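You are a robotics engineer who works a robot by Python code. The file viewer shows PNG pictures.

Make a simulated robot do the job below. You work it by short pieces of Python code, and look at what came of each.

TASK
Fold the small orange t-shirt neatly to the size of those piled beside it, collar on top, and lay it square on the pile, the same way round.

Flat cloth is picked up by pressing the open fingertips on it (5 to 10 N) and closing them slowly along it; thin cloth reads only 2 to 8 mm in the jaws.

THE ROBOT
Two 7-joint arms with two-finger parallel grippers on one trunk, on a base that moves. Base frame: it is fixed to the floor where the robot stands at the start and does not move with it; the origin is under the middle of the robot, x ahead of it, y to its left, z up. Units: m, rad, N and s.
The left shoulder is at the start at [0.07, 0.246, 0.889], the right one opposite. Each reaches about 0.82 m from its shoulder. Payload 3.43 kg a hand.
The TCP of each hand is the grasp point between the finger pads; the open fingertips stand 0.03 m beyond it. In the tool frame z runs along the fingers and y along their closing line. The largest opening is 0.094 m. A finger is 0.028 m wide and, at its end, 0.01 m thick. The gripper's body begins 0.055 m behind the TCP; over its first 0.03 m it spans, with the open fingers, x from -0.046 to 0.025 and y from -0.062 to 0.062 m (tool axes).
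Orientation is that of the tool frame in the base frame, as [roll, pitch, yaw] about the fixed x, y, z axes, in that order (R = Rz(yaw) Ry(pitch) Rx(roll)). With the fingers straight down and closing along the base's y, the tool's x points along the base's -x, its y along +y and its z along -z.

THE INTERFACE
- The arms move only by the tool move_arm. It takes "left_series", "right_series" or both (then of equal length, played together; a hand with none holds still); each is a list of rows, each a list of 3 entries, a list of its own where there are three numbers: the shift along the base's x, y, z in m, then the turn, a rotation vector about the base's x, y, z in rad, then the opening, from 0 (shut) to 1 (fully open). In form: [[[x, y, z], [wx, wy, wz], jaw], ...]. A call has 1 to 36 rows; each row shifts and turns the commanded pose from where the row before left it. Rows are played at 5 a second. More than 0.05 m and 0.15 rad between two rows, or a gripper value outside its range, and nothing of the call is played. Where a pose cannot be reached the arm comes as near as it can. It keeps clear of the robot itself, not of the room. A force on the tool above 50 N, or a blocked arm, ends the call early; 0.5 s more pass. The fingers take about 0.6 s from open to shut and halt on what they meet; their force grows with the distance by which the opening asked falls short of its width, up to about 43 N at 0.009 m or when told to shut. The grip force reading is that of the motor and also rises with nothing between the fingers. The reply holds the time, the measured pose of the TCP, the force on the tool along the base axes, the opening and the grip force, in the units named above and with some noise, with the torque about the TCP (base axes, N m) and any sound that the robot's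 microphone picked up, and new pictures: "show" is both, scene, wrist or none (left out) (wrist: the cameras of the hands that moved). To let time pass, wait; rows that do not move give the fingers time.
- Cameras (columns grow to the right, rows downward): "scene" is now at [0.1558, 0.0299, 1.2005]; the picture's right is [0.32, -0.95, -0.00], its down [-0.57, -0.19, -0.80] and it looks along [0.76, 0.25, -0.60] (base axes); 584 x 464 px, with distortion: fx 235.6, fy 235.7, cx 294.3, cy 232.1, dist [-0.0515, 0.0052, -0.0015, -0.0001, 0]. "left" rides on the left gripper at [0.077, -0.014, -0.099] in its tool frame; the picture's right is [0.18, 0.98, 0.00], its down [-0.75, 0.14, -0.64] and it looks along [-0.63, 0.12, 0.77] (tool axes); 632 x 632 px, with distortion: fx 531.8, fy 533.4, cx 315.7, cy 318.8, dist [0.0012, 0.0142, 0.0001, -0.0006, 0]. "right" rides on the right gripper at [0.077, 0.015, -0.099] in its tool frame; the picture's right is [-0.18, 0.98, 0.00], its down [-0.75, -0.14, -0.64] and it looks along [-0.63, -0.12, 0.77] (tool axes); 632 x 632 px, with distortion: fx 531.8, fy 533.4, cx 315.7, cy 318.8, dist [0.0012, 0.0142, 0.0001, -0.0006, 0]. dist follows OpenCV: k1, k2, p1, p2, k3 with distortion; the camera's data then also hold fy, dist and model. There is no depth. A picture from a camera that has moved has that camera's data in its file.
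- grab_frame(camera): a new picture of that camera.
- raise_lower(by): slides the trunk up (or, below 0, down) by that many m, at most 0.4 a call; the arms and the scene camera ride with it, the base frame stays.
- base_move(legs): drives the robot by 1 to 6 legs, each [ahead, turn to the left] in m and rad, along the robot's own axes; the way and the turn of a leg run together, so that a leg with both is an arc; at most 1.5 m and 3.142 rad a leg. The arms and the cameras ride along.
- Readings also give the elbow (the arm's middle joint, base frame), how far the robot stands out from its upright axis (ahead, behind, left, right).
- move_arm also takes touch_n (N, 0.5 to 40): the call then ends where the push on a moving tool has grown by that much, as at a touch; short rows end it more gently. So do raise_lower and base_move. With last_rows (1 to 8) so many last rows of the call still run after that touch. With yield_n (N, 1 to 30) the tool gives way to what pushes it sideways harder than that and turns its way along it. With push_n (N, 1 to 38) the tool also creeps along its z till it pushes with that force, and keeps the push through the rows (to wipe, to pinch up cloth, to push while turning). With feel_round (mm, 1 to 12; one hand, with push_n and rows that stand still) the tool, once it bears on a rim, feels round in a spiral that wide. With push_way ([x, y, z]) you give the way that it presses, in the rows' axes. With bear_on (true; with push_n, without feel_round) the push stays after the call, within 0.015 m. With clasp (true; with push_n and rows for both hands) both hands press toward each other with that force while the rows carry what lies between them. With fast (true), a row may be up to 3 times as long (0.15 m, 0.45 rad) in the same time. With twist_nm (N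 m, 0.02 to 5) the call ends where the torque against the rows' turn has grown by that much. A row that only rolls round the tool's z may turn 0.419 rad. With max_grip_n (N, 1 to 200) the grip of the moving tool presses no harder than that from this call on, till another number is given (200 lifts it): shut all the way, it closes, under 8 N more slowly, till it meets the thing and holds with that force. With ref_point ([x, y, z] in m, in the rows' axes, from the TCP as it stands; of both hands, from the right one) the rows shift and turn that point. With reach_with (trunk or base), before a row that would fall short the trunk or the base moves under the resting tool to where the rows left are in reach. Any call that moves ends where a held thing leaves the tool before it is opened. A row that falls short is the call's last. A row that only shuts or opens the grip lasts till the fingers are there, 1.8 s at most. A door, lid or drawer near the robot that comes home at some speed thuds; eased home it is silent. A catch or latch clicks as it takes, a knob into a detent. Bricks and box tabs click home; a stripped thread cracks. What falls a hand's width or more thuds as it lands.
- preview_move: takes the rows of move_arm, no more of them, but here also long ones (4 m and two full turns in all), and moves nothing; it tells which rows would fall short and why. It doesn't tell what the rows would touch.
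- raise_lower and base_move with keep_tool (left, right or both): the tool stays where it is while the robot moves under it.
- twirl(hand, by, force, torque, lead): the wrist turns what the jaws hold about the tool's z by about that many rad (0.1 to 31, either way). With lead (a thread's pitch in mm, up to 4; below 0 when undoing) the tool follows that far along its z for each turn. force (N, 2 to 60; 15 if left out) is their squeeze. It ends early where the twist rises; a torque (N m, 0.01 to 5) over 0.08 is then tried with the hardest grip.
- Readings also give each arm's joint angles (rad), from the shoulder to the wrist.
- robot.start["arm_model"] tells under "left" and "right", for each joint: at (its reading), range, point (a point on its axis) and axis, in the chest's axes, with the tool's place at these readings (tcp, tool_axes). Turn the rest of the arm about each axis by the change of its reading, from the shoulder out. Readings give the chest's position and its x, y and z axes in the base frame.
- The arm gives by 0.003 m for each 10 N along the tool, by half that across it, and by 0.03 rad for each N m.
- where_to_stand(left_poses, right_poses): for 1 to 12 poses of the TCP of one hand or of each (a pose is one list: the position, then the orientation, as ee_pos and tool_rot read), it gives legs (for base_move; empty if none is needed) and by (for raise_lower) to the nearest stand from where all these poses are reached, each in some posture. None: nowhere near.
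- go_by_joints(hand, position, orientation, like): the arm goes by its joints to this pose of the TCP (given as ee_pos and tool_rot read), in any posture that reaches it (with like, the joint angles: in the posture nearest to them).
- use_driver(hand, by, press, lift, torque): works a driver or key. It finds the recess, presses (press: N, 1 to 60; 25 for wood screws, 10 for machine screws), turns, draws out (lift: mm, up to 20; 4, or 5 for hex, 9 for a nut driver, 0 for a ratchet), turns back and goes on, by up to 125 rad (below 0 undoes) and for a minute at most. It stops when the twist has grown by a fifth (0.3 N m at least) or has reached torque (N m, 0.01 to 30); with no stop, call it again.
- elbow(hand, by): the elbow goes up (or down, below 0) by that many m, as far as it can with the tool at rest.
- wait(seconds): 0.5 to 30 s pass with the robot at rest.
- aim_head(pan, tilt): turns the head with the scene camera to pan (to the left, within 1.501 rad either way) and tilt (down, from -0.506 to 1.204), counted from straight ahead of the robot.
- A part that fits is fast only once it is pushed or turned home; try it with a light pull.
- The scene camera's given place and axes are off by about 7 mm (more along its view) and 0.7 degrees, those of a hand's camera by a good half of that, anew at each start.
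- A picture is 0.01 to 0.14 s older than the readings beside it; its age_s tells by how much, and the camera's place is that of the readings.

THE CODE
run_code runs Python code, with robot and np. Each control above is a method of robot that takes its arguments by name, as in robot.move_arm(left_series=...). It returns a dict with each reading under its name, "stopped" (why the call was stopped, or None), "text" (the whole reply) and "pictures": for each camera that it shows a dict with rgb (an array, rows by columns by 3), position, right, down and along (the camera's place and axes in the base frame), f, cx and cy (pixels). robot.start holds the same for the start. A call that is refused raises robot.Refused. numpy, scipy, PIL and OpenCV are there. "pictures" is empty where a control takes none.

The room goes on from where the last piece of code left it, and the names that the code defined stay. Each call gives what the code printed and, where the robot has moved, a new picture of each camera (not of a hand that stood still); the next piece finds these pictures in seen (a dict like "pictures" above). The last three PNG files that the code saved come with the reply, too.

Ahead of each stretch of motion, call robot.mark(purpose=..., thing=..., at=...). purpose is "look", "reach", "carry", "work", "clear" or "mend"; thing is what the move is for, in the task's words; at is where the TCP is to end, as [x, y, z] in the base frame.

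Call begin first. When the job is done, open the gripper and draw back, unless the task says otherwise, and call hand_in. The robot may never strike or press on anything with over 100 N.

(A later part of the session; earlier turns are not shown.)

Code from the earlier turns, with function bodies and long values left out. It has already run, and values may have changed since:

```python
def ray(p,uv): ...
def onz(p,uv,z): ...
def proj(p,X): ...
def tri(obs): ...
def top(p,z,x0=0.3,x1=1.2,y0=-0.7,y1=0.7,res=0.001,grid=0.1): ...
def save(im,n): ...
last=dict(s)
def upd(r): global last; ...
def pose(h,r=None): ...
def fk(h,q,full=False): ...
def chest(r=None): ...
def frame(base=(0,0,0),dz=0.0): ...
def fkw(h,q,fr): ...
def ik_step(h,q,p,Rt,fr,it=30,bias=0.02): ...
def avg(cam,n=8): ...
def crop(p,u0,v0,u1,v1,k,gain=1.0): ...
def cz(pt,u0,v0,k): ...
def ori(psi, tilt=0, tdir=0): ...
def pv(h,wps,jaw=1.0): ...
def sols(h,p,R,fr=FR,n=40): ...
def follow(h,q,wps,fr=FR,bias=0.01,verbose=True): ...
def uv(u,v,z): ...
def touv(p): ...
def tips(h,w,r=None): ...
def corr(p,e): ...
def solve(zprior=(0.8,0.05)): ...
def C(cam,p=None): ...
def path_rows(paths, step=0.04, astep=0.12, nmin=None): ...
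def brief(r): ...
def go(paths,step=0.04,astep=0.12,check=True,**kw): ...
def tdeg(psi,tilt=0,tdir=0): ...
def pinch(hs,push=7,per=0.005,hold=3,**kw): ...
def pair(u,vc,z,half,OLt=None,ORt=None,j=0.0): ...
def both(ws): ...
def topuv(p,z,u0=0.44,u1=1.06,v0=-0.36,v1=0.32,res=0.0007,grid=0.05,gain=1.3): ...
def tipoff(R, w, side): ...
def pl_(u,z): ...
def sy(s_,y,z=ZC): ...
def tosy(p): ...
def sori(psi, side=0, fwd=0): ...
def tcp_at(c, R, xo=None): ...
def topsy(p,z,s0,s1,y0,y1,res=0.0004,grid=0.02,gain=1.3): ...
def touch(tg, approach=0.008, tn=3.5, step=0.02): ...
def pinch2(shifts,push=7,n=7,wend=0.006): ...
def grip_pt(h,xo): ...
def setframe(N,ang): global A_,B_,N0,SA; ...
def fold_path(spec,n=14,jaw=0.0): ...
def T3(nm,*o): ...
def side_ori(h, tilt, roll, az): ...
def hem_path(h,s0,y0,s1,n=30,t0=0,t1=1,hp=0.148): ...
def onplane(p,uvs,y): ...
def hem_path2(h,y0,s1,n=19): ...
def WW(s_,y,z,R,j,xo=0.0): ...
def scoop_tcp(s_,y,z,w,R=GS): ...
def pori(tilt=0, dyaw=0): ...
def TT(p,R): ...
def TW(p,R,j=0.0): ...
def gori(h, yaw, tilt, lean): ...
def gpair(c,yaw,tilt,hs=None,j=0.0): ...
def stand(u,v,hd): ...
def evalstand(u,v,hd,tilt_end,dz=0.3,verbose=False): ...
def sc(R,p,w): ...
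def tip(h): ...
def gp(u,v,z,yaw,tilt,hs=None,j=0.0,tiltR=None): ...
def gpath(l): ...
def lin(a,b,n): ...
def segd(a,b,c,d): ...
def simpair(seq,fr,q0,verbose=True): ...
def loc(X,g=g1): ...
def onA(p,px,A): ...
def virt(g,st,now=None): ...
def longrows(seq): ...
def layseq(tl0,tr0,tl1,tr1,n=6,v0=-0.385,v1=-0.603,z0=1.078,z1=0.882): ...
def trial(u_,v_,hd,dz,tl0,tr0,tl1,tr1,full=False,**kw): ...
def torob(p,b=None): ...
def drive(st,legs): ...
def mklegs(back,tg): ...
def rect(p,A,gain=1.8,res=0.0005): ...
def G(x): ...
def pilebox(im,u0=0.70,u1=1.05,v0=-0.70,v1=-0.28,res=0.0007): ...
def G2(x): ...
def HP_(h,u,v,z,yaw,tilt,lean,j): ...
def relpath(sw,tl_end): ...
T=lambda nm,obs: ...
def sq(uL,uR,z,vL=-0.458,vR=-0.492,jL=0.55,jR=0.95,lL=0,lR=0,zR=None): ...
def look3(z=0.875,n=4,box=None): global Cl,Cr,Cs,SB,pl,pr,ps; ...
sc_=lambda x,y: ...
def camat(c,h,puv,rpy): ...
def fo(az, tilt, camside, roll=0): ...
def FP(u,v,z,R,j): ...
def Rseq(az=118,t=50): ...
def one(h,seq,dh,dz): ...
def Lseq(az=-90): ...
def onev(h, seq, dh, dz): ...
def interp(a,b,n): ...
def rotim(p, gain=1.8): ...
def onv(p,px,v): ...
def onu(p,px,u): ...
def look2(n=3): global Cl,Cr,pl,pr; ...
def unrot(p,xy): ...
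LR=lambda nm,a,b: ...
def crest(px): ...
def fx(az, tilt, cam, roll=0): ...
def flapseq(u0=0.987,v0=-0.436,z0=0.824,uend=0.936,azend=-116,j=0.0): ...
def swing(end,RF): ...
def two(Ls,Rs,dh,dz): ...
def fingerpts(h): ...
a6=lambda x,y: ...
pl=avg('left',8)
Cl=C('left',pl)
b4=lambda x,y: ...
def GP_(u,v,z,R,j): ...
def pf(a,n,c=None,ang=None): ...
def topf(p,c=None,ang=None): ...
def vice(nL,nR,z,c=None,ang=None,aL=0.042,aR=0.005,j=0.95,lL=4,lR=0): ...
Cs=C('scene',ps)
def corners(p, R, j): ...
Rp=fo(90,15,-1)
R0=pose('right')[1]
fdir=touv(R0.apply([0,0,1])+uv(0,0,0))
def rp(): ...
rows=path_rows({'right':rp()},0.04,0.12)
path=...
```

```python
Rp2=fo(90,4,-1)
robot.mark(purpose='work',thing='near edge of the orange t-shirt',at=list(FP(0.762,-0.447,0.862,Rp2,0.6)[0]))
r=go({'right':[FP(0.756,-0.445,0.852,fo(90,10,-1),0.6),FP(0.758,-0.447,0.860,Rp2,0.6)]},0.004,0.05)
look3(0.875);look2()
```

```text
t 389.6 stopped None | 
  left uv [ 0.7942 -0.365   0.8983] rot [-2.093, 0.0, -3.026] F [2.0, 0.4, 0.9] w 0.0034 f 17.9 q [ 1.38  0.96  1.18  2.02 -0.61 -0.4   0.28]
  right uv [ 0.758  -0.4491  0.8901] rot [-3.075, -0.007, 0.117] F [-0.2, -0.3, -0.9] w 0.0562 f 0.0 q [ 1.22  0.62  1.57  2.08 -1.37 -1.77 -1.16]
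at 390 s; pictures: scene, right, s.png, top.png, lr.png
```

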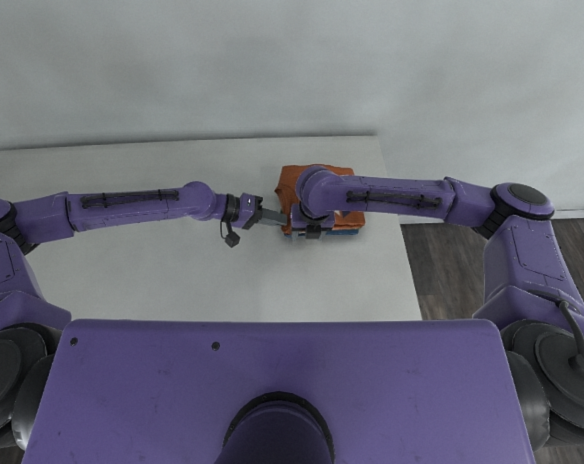

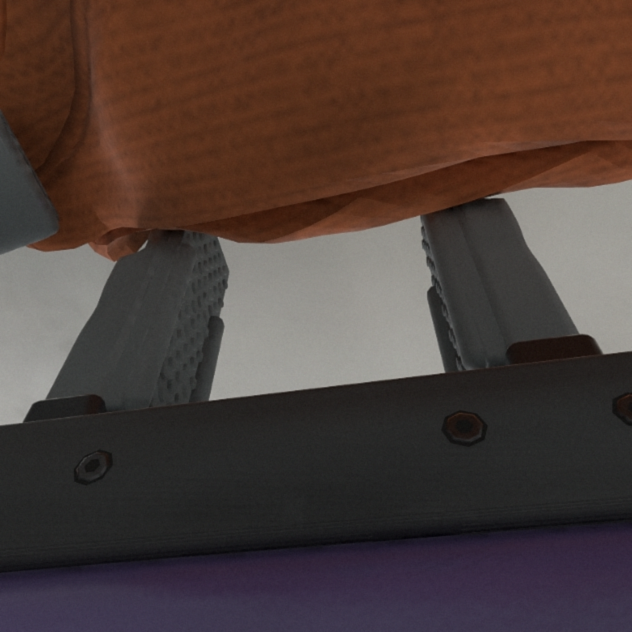

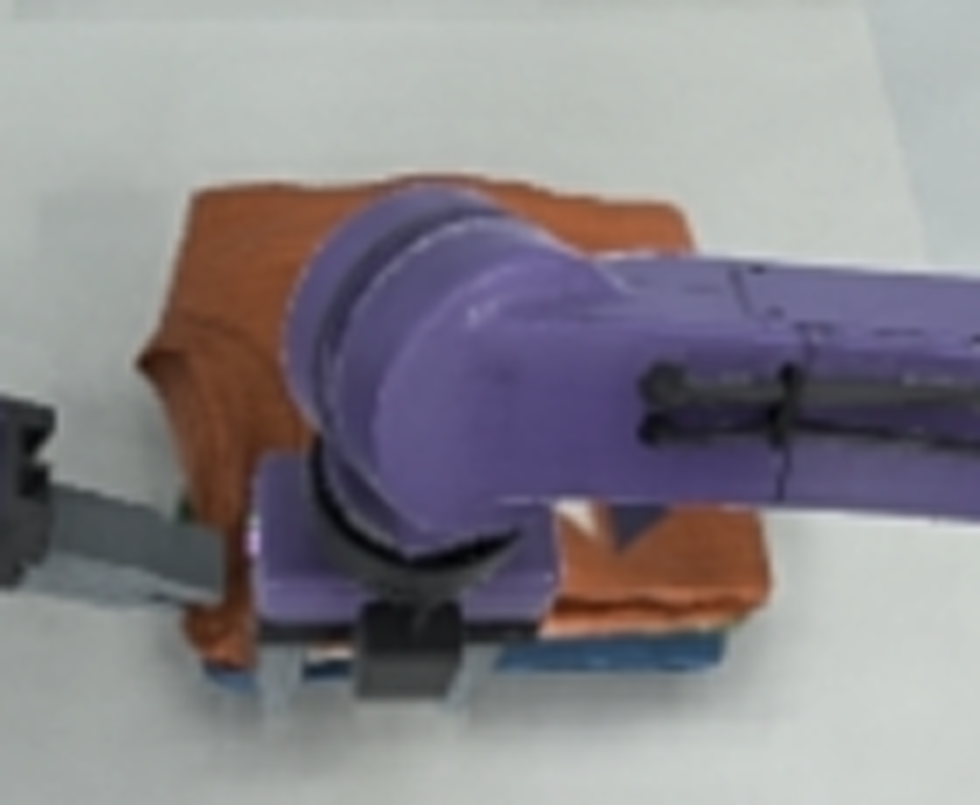

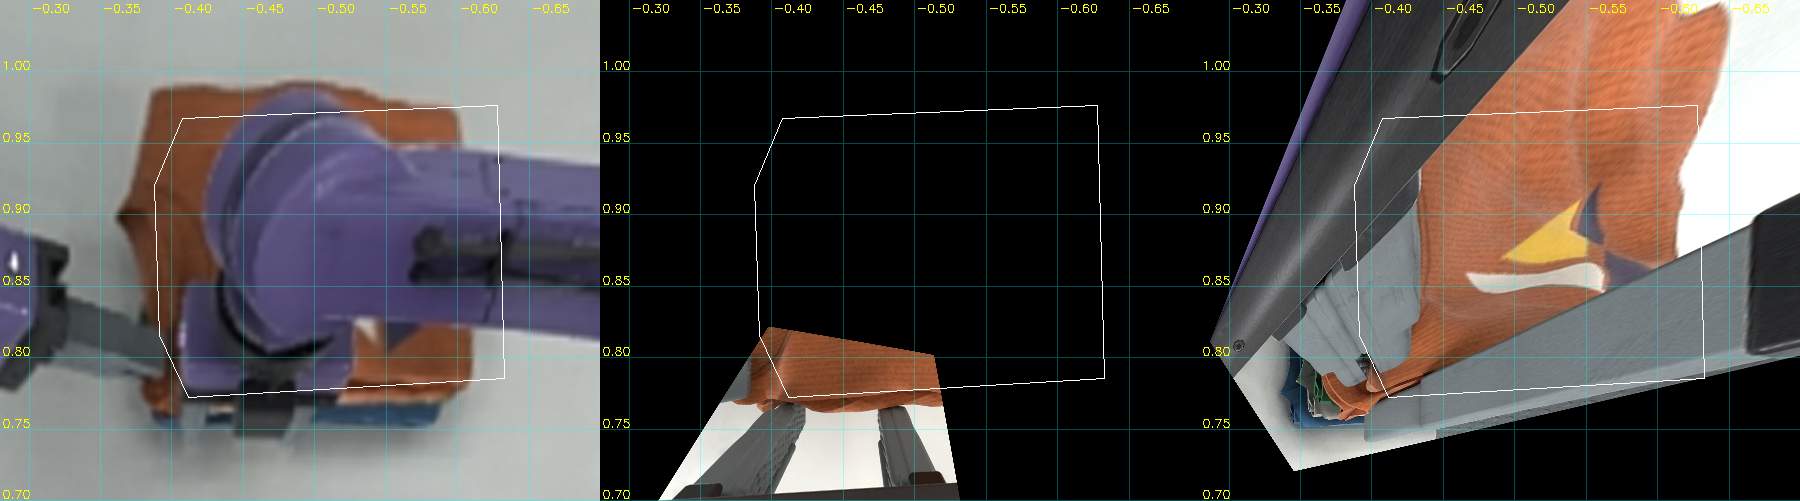

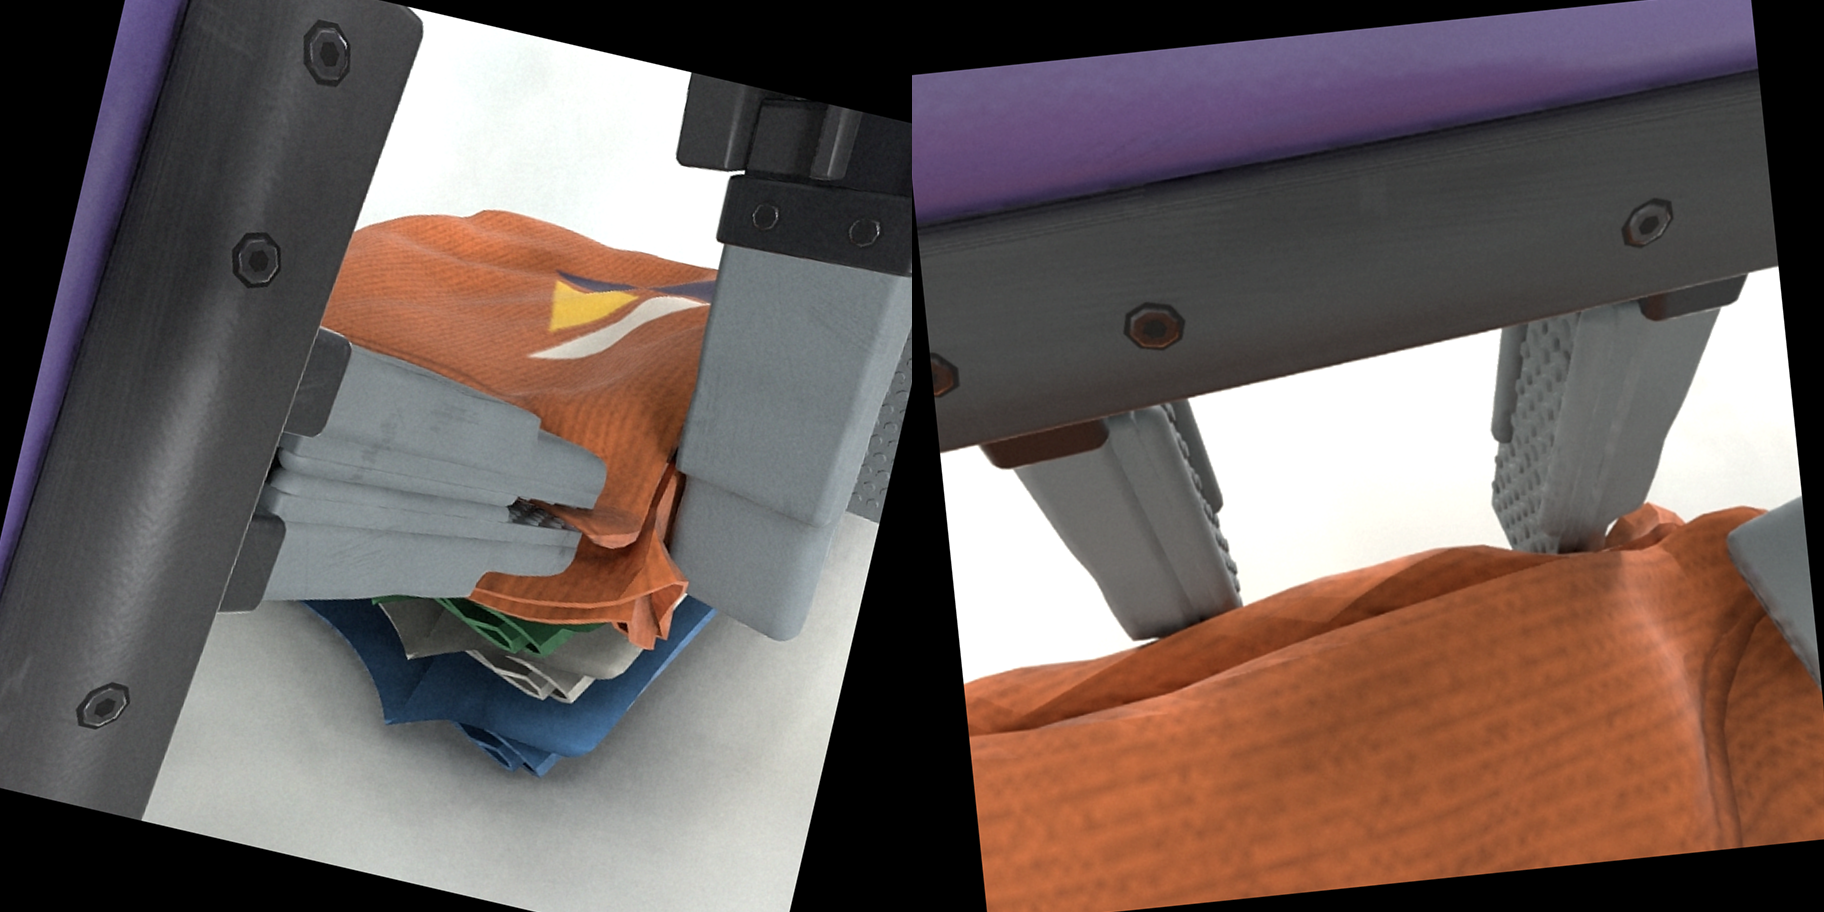

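```python
RL=pose('left')[1]
L=[FP(0.794,-0.391,0.885,RL,0.12),FP(0.794,-0.389,0.887,RL,0.2),FP(0.794,-0.378,0.888,RL,0.22),FP(0.794,-0.364,0.889,RL,0.22),FP(0.794,-0.345,0.893,RL,0.25),FP(0.794,-0.325,0.903,RL,0.3),FP(0.797,-0.31,0.918,RL,0.3),FP(0.80,-0.30,0.935,RL,0.3),FP(0.80,-0.295,0.945,RL,0.3)]
a=FP(0.758,-0.447,0.860,Rp2,0.6)
Rr=[a,a,a,a,FP(0.752,-0.447,0.858,Rp2,0.6),FP(0.742,-0.447,0.858,Rp2,0.6),FP(0.728,-0.452,0.868,Rp2,0.6),FP(0.722,-0.47,0.89,fo(90,8,-1),0.6),FP(0.722,-0.49,0.915,fo(90,12,-1),0.6)]
robot.mark(purpose='clear',thing='orange t-shirt',at=list(L[-1][0]))
r=go({'left':L,'right':Rr},0.035,0.12)
look3(0.875);look2()
```

```text
t 392.1 stopped None | 
  left uv [ 0.7997 -0.269   0.9599] rot [-2.098, 0.002, -3.018] F [2.4, -0.3, 0.1] w 0.0287 f 0.1 q [ 1.48  1.3   1.25  2.12 -0.5  -0.74  0.35]
  right uv [ 0.7215 -0.4958  0.9451] rot [-2.93, 0.002, 0.115] F [0.7, 0.8, -0.5] w 0.0562 f 0.0 q [ 1.23  0.93  1.69  2.36 -1.27 -1.68 -1.26]
at 392 s; pictures: scene, right, left, s.png, top.png, lr.png
```

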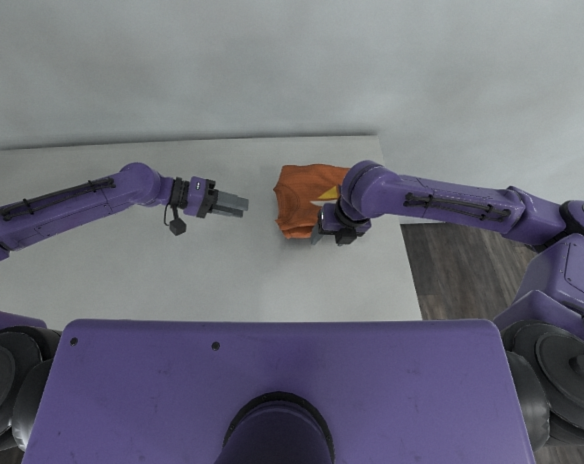

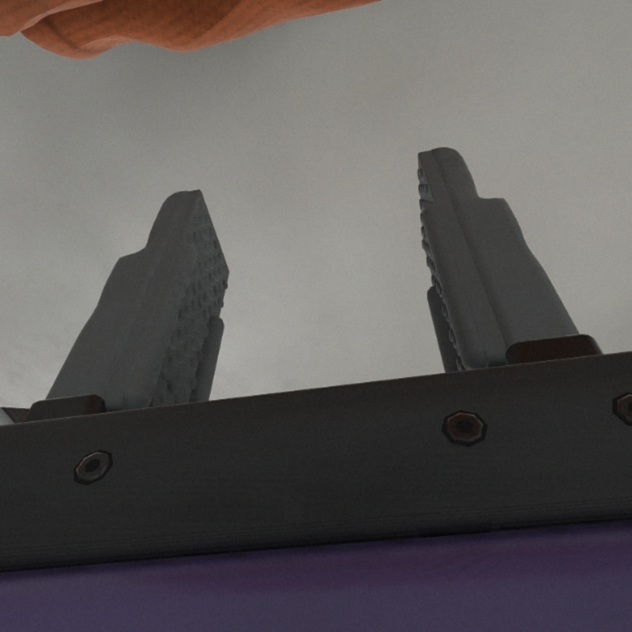

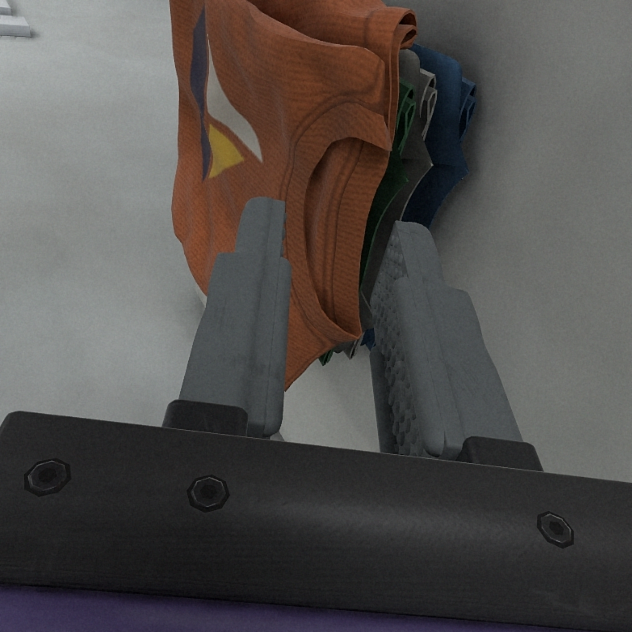

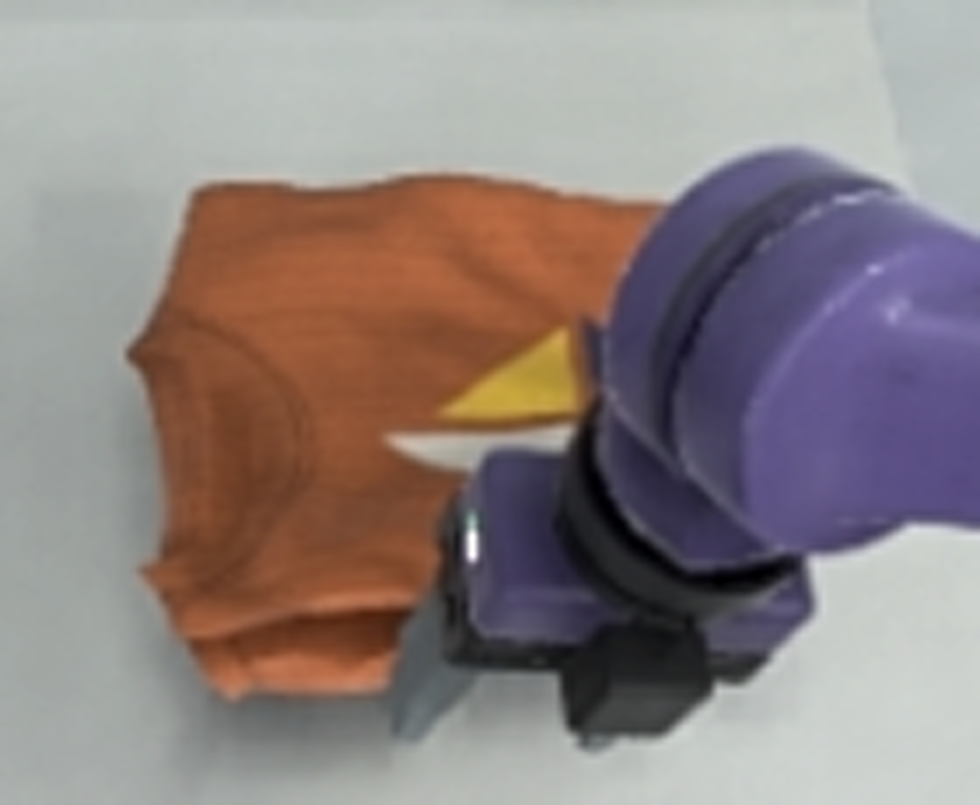

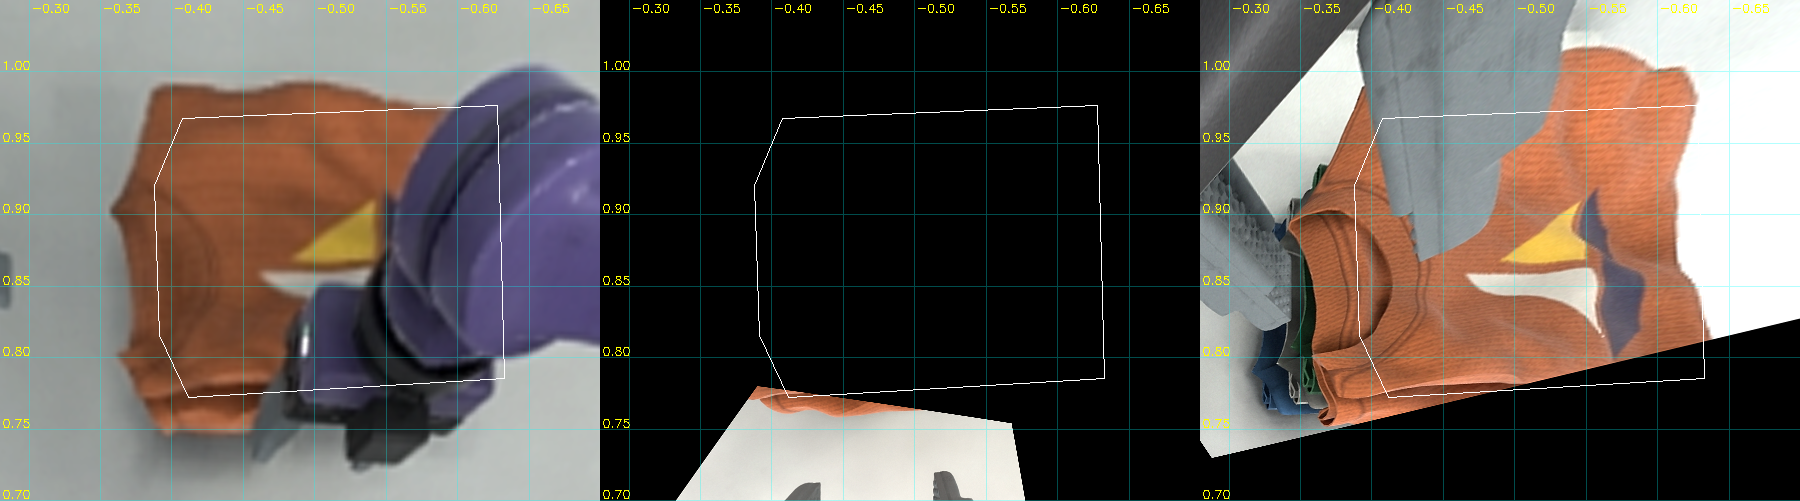

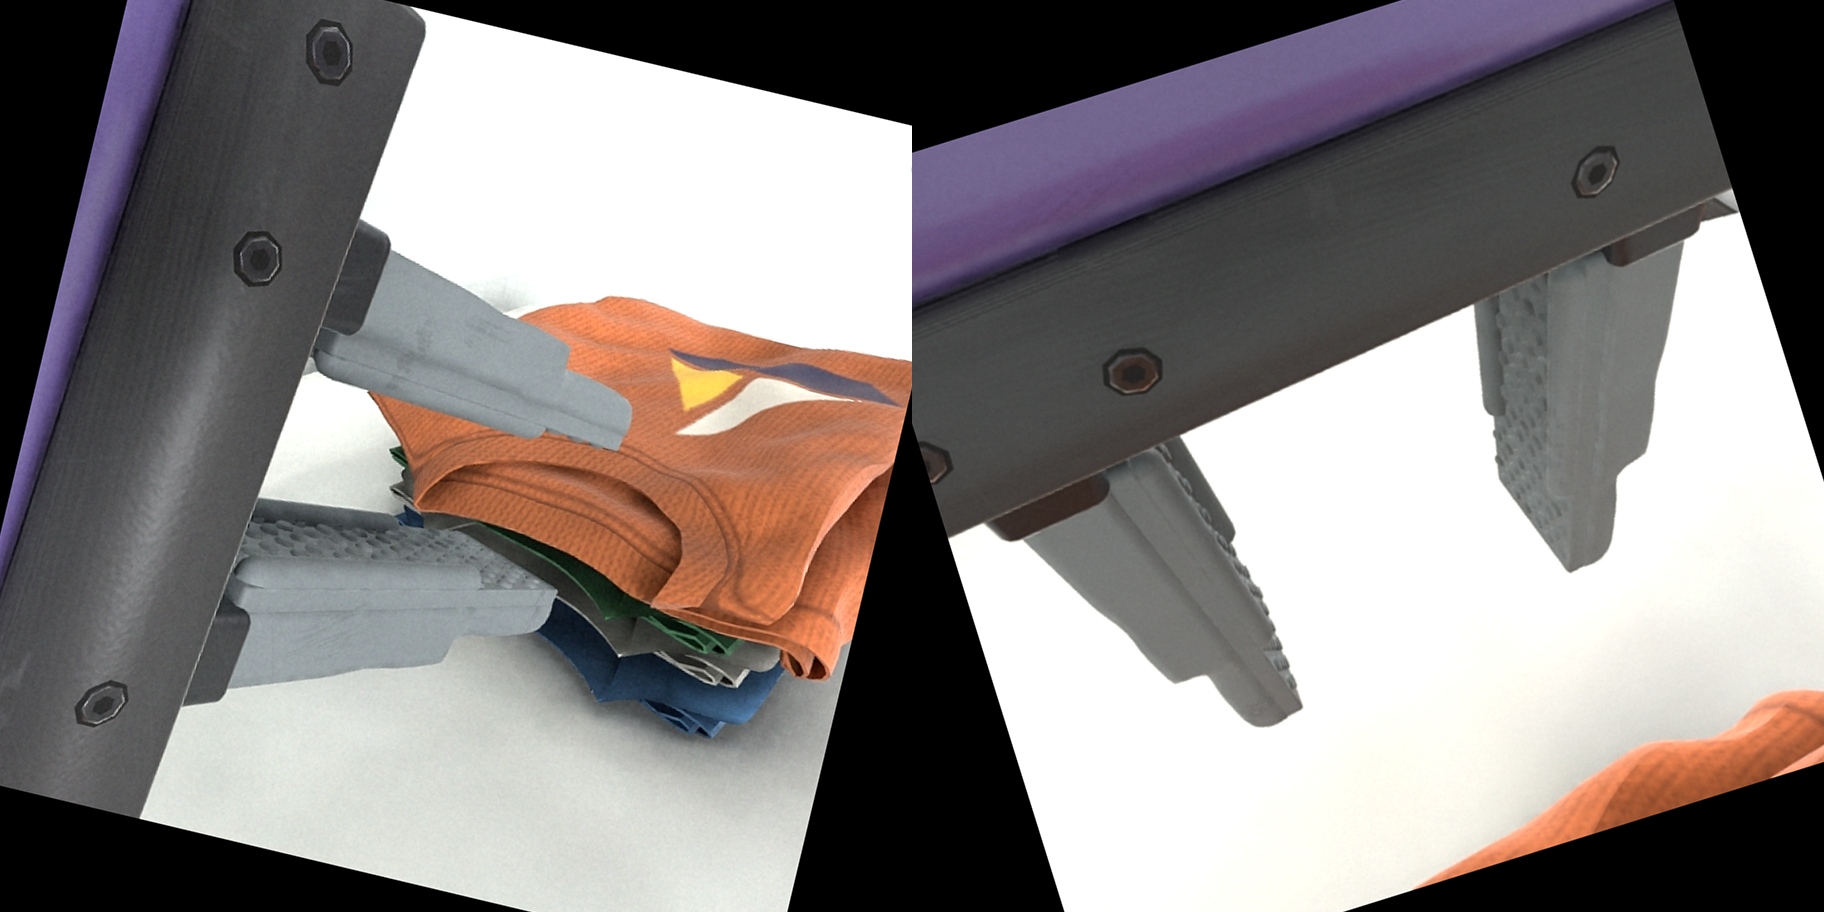

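```python
save(crop(pl,140,0,500,420,3,1.9),'l.png')
T('hem corner',[(Cl,(414,17)),(Cs,sc_(228,698))])
T('near neck',[(Cl,(391,149)),(Cs,sc_(141,569))])
T('far neck',[(Cl,(362,338)),(Cs,sc_(127,352))])
T('far bump',[(Cl,(173,235)),(Cs,sc_(440,175))])
T('sail tip',[(Cl,(262,162)),(Cs,sc_(385,436))])
T('far shoulder?',[(Cl,(283,392)),(Cs,sc_(192,190))])
for z in(0.865,0.875,0.885):
    print(z,[touv(hit(Cs,sc_(*p),z)).round(3) for p in[(192,190),(330,187),(440,175),(560,190),(680,203)]] if 'hit' in globals() else None)
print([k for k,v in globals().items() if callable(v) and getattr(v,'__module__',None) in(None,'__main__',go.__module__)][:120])
```

```text
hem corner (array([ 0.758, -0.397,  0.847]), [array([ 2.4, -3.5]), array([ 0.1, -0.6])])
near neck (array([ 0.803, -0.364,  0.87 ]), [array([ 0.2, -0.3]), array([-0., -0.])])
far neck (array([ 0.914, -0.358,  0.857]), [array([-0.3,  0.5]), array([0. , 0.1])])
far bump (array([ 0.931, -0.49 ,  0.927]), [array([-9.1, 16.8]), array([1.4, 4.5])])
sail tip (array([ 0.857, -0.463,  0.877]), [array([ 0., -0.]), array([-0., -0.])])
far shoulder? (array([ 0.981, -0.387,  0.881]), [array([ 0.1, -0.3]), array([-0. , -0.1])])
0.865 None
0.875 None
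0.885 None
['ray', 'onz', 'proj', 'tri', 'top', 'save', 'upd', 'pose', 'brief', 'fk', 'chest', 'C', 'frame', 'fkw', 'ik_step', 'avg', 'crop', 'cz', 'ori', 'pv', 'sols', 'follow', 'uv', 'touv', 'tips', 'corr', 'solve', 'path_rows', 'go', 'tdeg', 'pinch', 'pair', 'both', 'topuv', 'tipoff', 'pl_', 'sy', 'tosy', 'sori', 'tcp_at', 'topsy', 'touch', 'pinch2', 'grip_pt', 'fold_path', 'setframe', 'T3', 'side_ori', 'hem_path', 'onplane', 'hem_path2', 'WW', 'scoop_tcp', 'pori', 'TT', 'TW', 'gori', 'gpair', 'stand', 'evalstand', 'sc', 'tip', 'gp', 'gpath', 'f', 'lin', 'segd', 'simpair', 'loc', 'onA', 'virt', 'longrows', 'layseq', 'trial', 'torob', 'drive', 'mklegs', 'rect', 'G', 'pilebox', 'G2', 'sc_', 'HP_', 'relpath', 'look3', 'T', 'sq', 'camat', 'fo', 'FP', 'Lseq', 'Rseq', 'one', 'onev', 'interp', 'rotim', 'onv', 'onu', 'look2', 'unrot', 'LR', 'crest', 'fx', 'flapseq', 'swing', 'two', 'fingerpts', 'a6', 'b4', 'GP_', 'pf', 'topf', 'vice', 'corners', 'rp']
at 392 s; pictures: l.png
```

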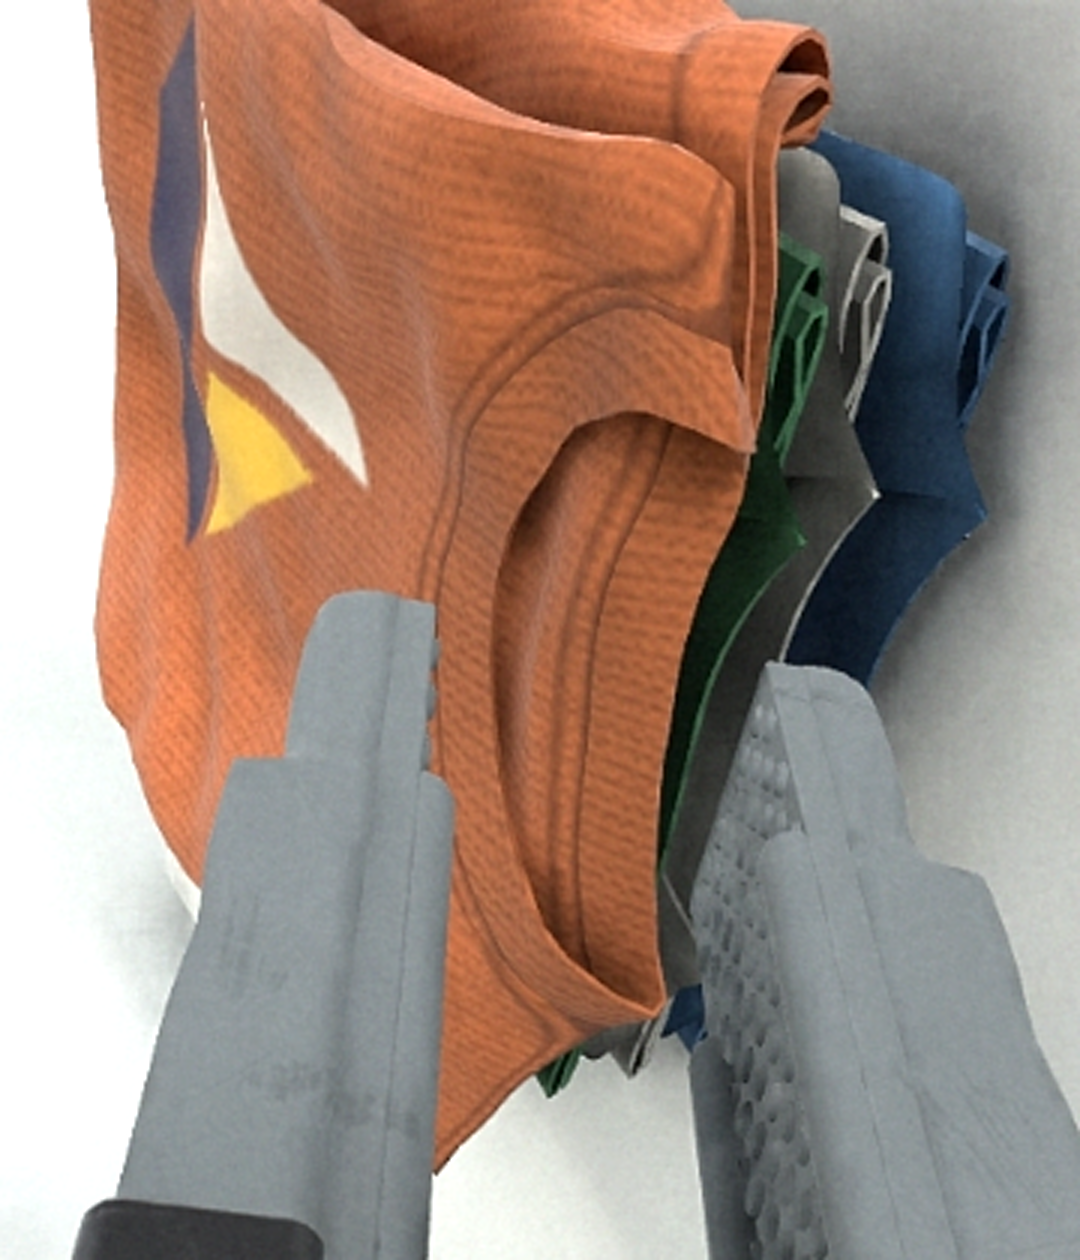

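```python
for px in[(171,20),(176,70),(178,140),(172,205),(174,233),(183,250),(195,280),(203,293)]:
    print(px,[np.round(onu(Cl,px,u_),3) for u_ in(0.93,0.96,0.98)])
for z in(0.87,0.885,0.895):
    print(z,[touv(onz(Cs,sc_(*p),z)).round(3)[:2] for p in[(192,190),(330,187),(440,175),(560,190),(680,203)]])
```

```text
(171, 20) [array([ 0.93 , -1.069,  0.726]), array([ 0.96 , -1.193,  0.683]), array([ 0.98 , -1.276,  0.655])]
(176, 70) [array([ 0.93 , -0.848,  0.795]), array([ 0.96 , -0.941,  0.762]), array([ 0.98 , -1.003,  0.74 ])]
(178, 140) [array([ 0.93 , -0.658,  0.859]), array([ 0.96 , -0.724,  0.835]), array([ 0.98 , -0.768,  0.819])]
(172, 205) [array([ 0.93 , -0.546,  0.902]), array([ 0.96 , -0.596,  0.885]), array([ 0.98 , -0.63 ,  0.873])]
(174, 233) [array([ 0.93 , -0.509,  0.914]), array([ 0.96 , -0.554,  0.898]), array([ 0.98 , -0.584,  0.887])]
(183, 250) [array([ 0.93 , -0.488,  0.915]), array([ 0.96 , -0.529,  0.899]), array([ 0.98 , -0.557,  0.889])]
(195, 280) [array([ 0.93 , -0.454,  0.919]), array([ 0.96 , -0.491,  0.904]), array([ 0.98 , -0.515,  0.894])]
(203, 293) [array([ 0.93 , -0.44 ,  0.919]), array([ 0.96 , -0.475,  0.904]), array([ 0.98 , -0.498,  0.894])]
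0.87 [array([[ 0.99 , -0.387,  0.87 ]]), array([[ 0.99 , -0.448,  0.87 ]]), array([[ 0.995, -0.497,  0.87 ]]), array([[ 0.985, -0.55 ,  0.87 ]]), array([[ 0.977, -0.603,  0.87 ]])]
0.885 [array([[ 0.977, -0.387,  0.885]]), array([[ 0.977, -0.447,  0.885]]), array([[ 0.982, -0.495,  0.885]]), array([[ 0.973, -0.546,  0.885]]), array([[ 0.964, -0.597,  0.885]])]
0.895 [array([[ 0.969, -0.388,  0.895]]), array([[ 0.969, -0.446,  0.895]]), array([[ 0.974, -0.493,  0.895]]), array([[ 0.965, -0.544,  0.895]]), array([[ 0.956, -0.594,  0.895]])]
at 392 s; pictures: none, as the robot has not moved
```

```python
Rv=fo(90,0,-1);J=0.72;vv=-0.442
robot.mark(purpose='mend',thing='near edge of the orange t-shirt',at=list(FP(0.772,vv,0.8645,Rv,J)[0]))
p1=[FP(0.720,-0.465,0.875,fo(90,6,-1),J),FP(0.724,vv,0.838,Rv,J),FP(0.733,vv,0.829,Rv,J)]
p2=[FP(0.740,vv,0.829,Rv,J),FP(0.744,vv,0.834,Rv,J),FP(0.747,vv,0.840,Rv,J),FP(0.750,vv,0.846,Rv,J),FP(0.753,vv,0.852,Rv,J),FP(0.755,vv,0.858,Rv,J),FP(0.757,vv,0.863,Rv,J),FP(0.761,vv,0.8645,Rv,J),FP(0.766,vv,0.8645,Rv,J),FP(0.772,vv,0.8645,Rv,J)]
r=go({'right':p1+p2},0.025,0.12)
look3(0.875);look2()
save(crop(pl,140,0,500,420,3,1.9),'l.png')
```

```text
t 395.6 stopped None | 
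  left uv [ 0.7996 -0.269   0.9596] rot [-2.098, 0.0, -3.018] F [2.0, -0.3, 0.7] w 0.0287 f 0.0 q [ 1.48  1.3   1.25  2.12 -0.5  -0.74  0.35]
  right uv [ 0.7726 -0.4427  0.8938] rot [3.14, 0.005, 0.115] F [-0.5, -0.3, 0.4] w 0.0682 f 0.0 q [ 1.28  0.54  1.54  1.99 -1.29 -1.83 -1.13]
at 396 s; pictures: scene, right, top.png, lr.png, l.png
```

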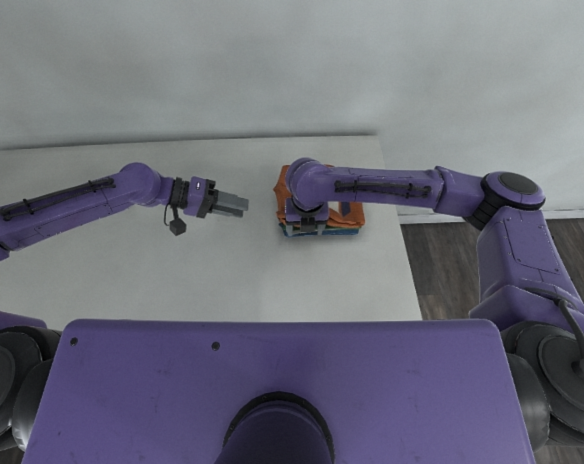

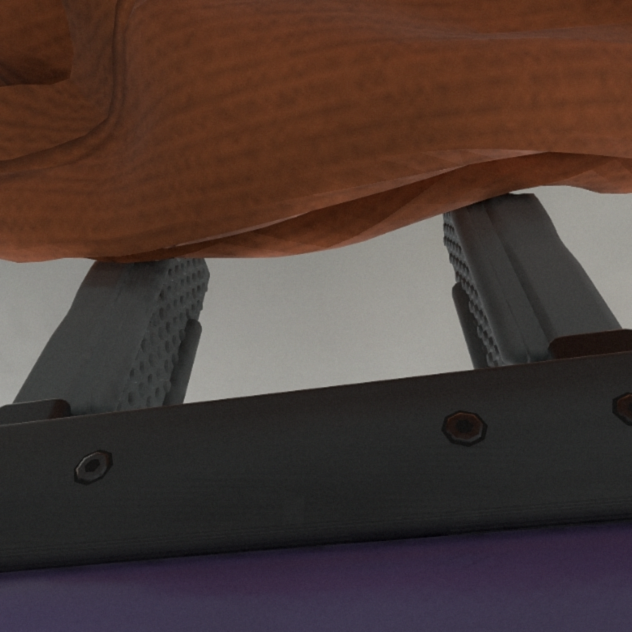

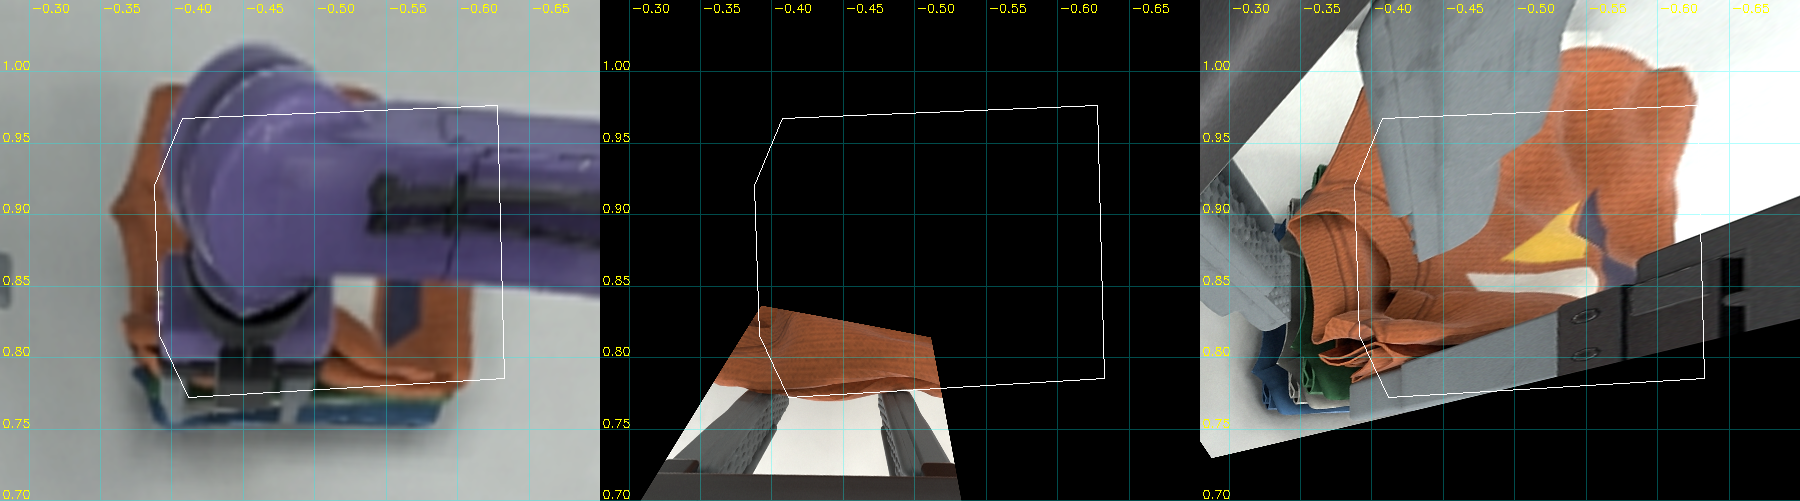

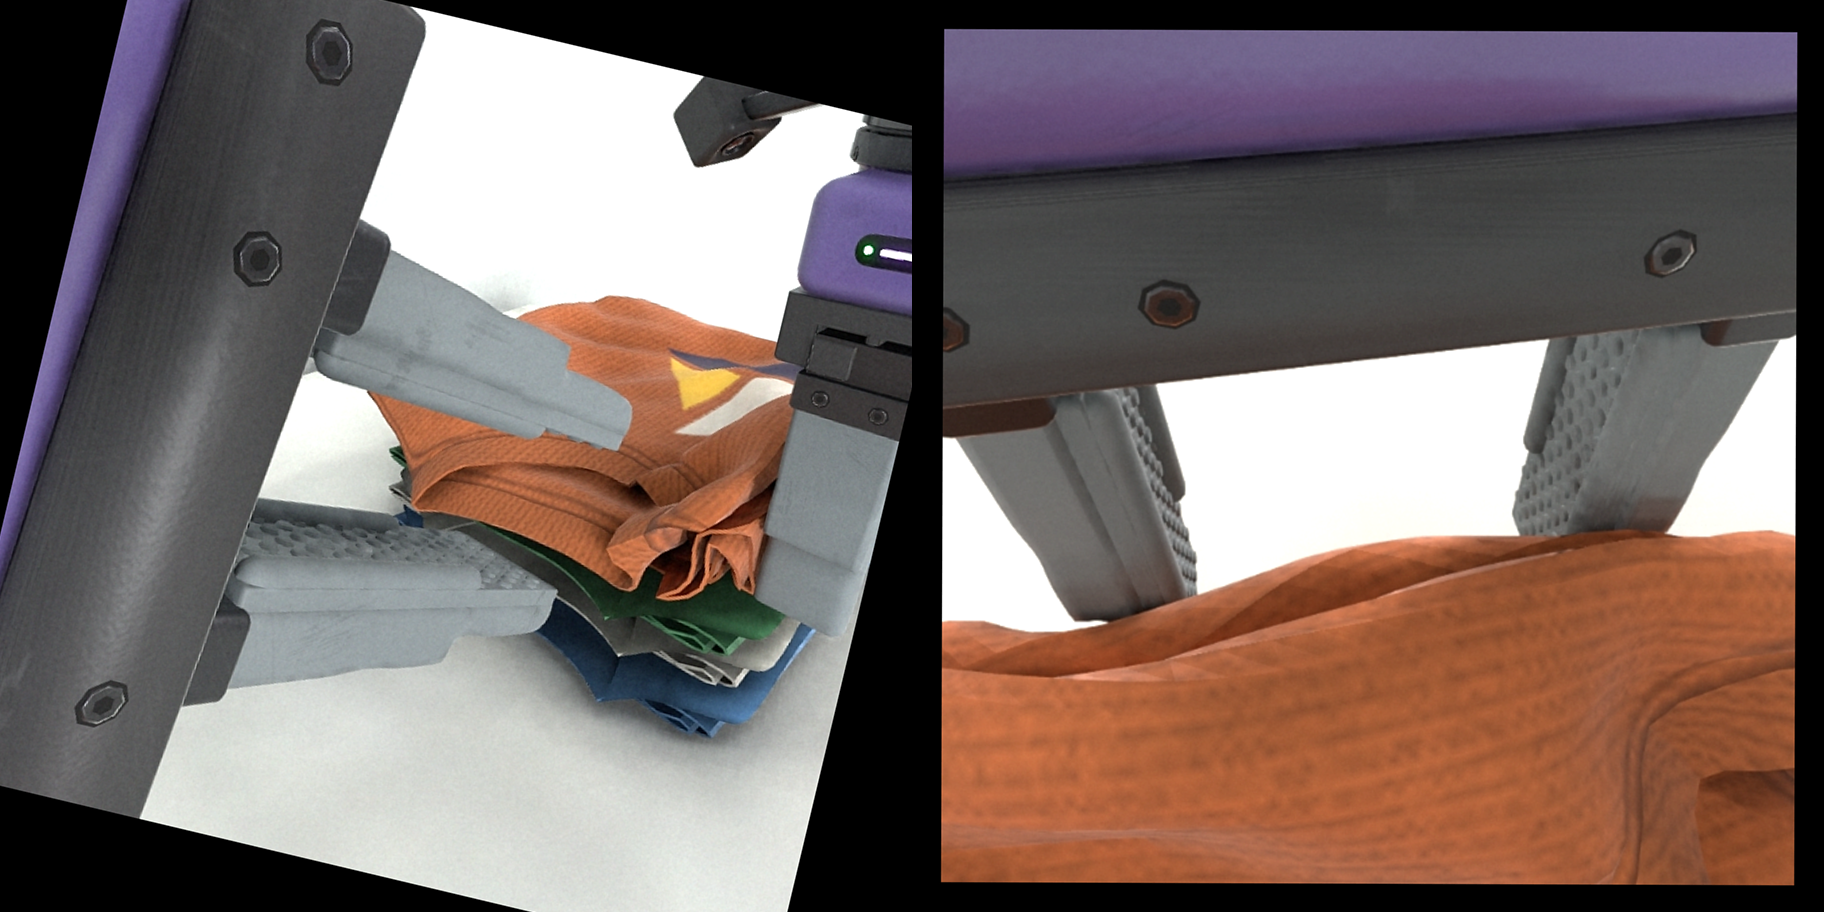

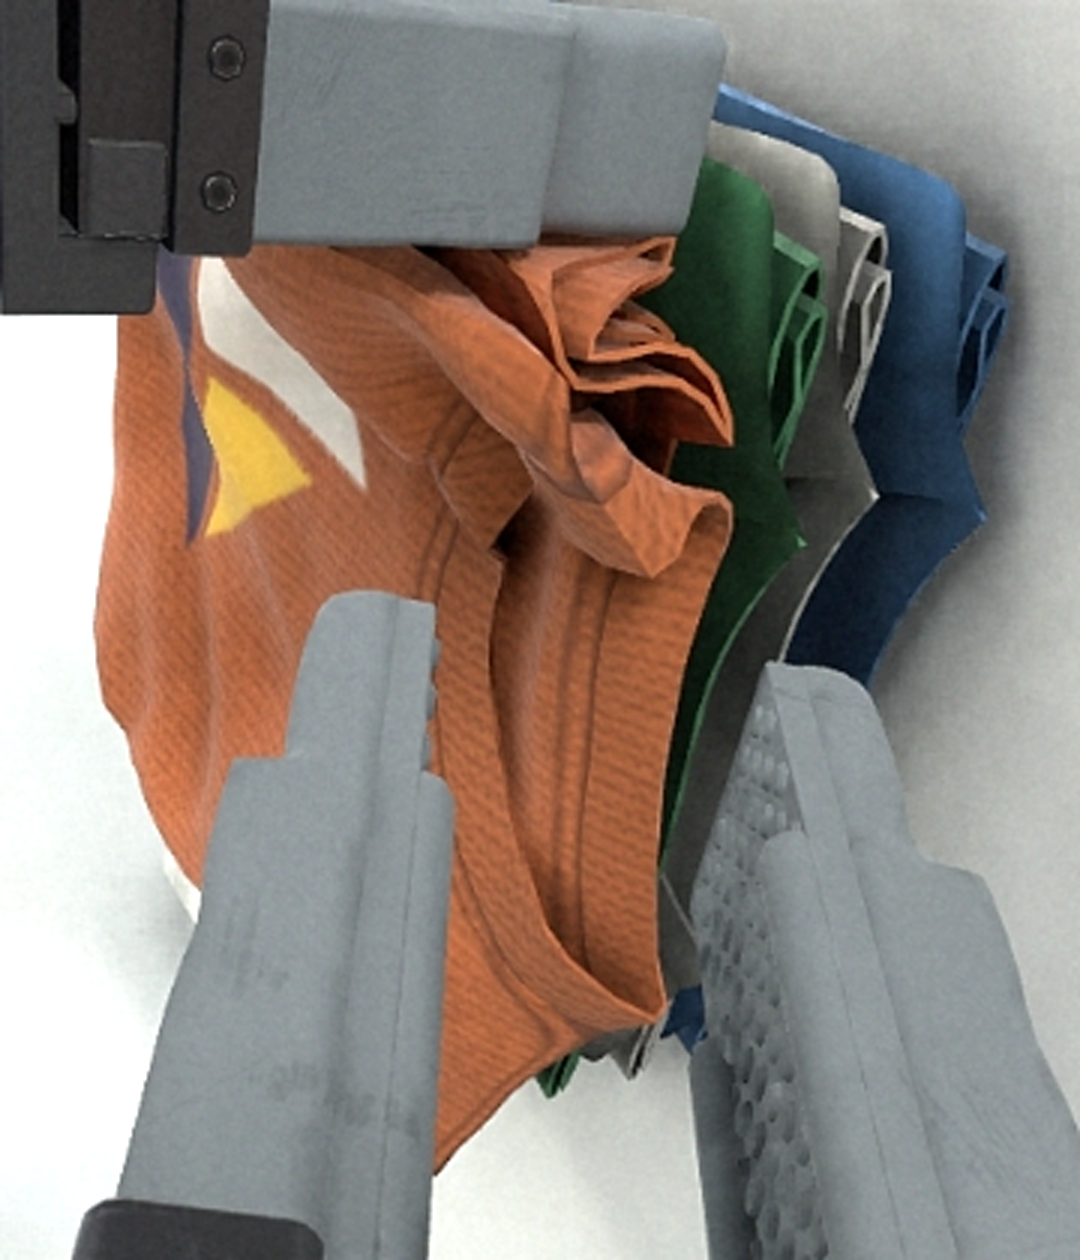

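```python
robot.mark(purpose='clear',thing='orange t-shirt',at=list(FP(0.735,vv,0.868,Rv,J)[0]))
r=go({'right':[FP(0.750,vv,0.864,Rv,J)]},0.004,0.12)
look3(0.875);look2()
save(crop(pl,140,0,500,420,3,1.9),'l.png')
```

```text
t 397.2 stopped None | 
  left uv [ 0.7997 -0.2689  0.9605] rot [-2.098, 0.0, -3.018] F [2.1, 0.2, 0.5] w 0.0287 f 0.0 q [ 1.49  1.3   1.25  2.12 -0.5  -0.74  0.35]
  right uv [ 0.7502 -0.4409  0.8936] rot [3.14, 0.003, 0.115] F [0.9, 0.2, -0.3] w 0.0682 f 0.0 q [ 1.27  0.55  1.53  2.06 -1.3  -1.84 -1.06]
at 397 s; pictures: scene, right, top.png, lr.png, l.png
```

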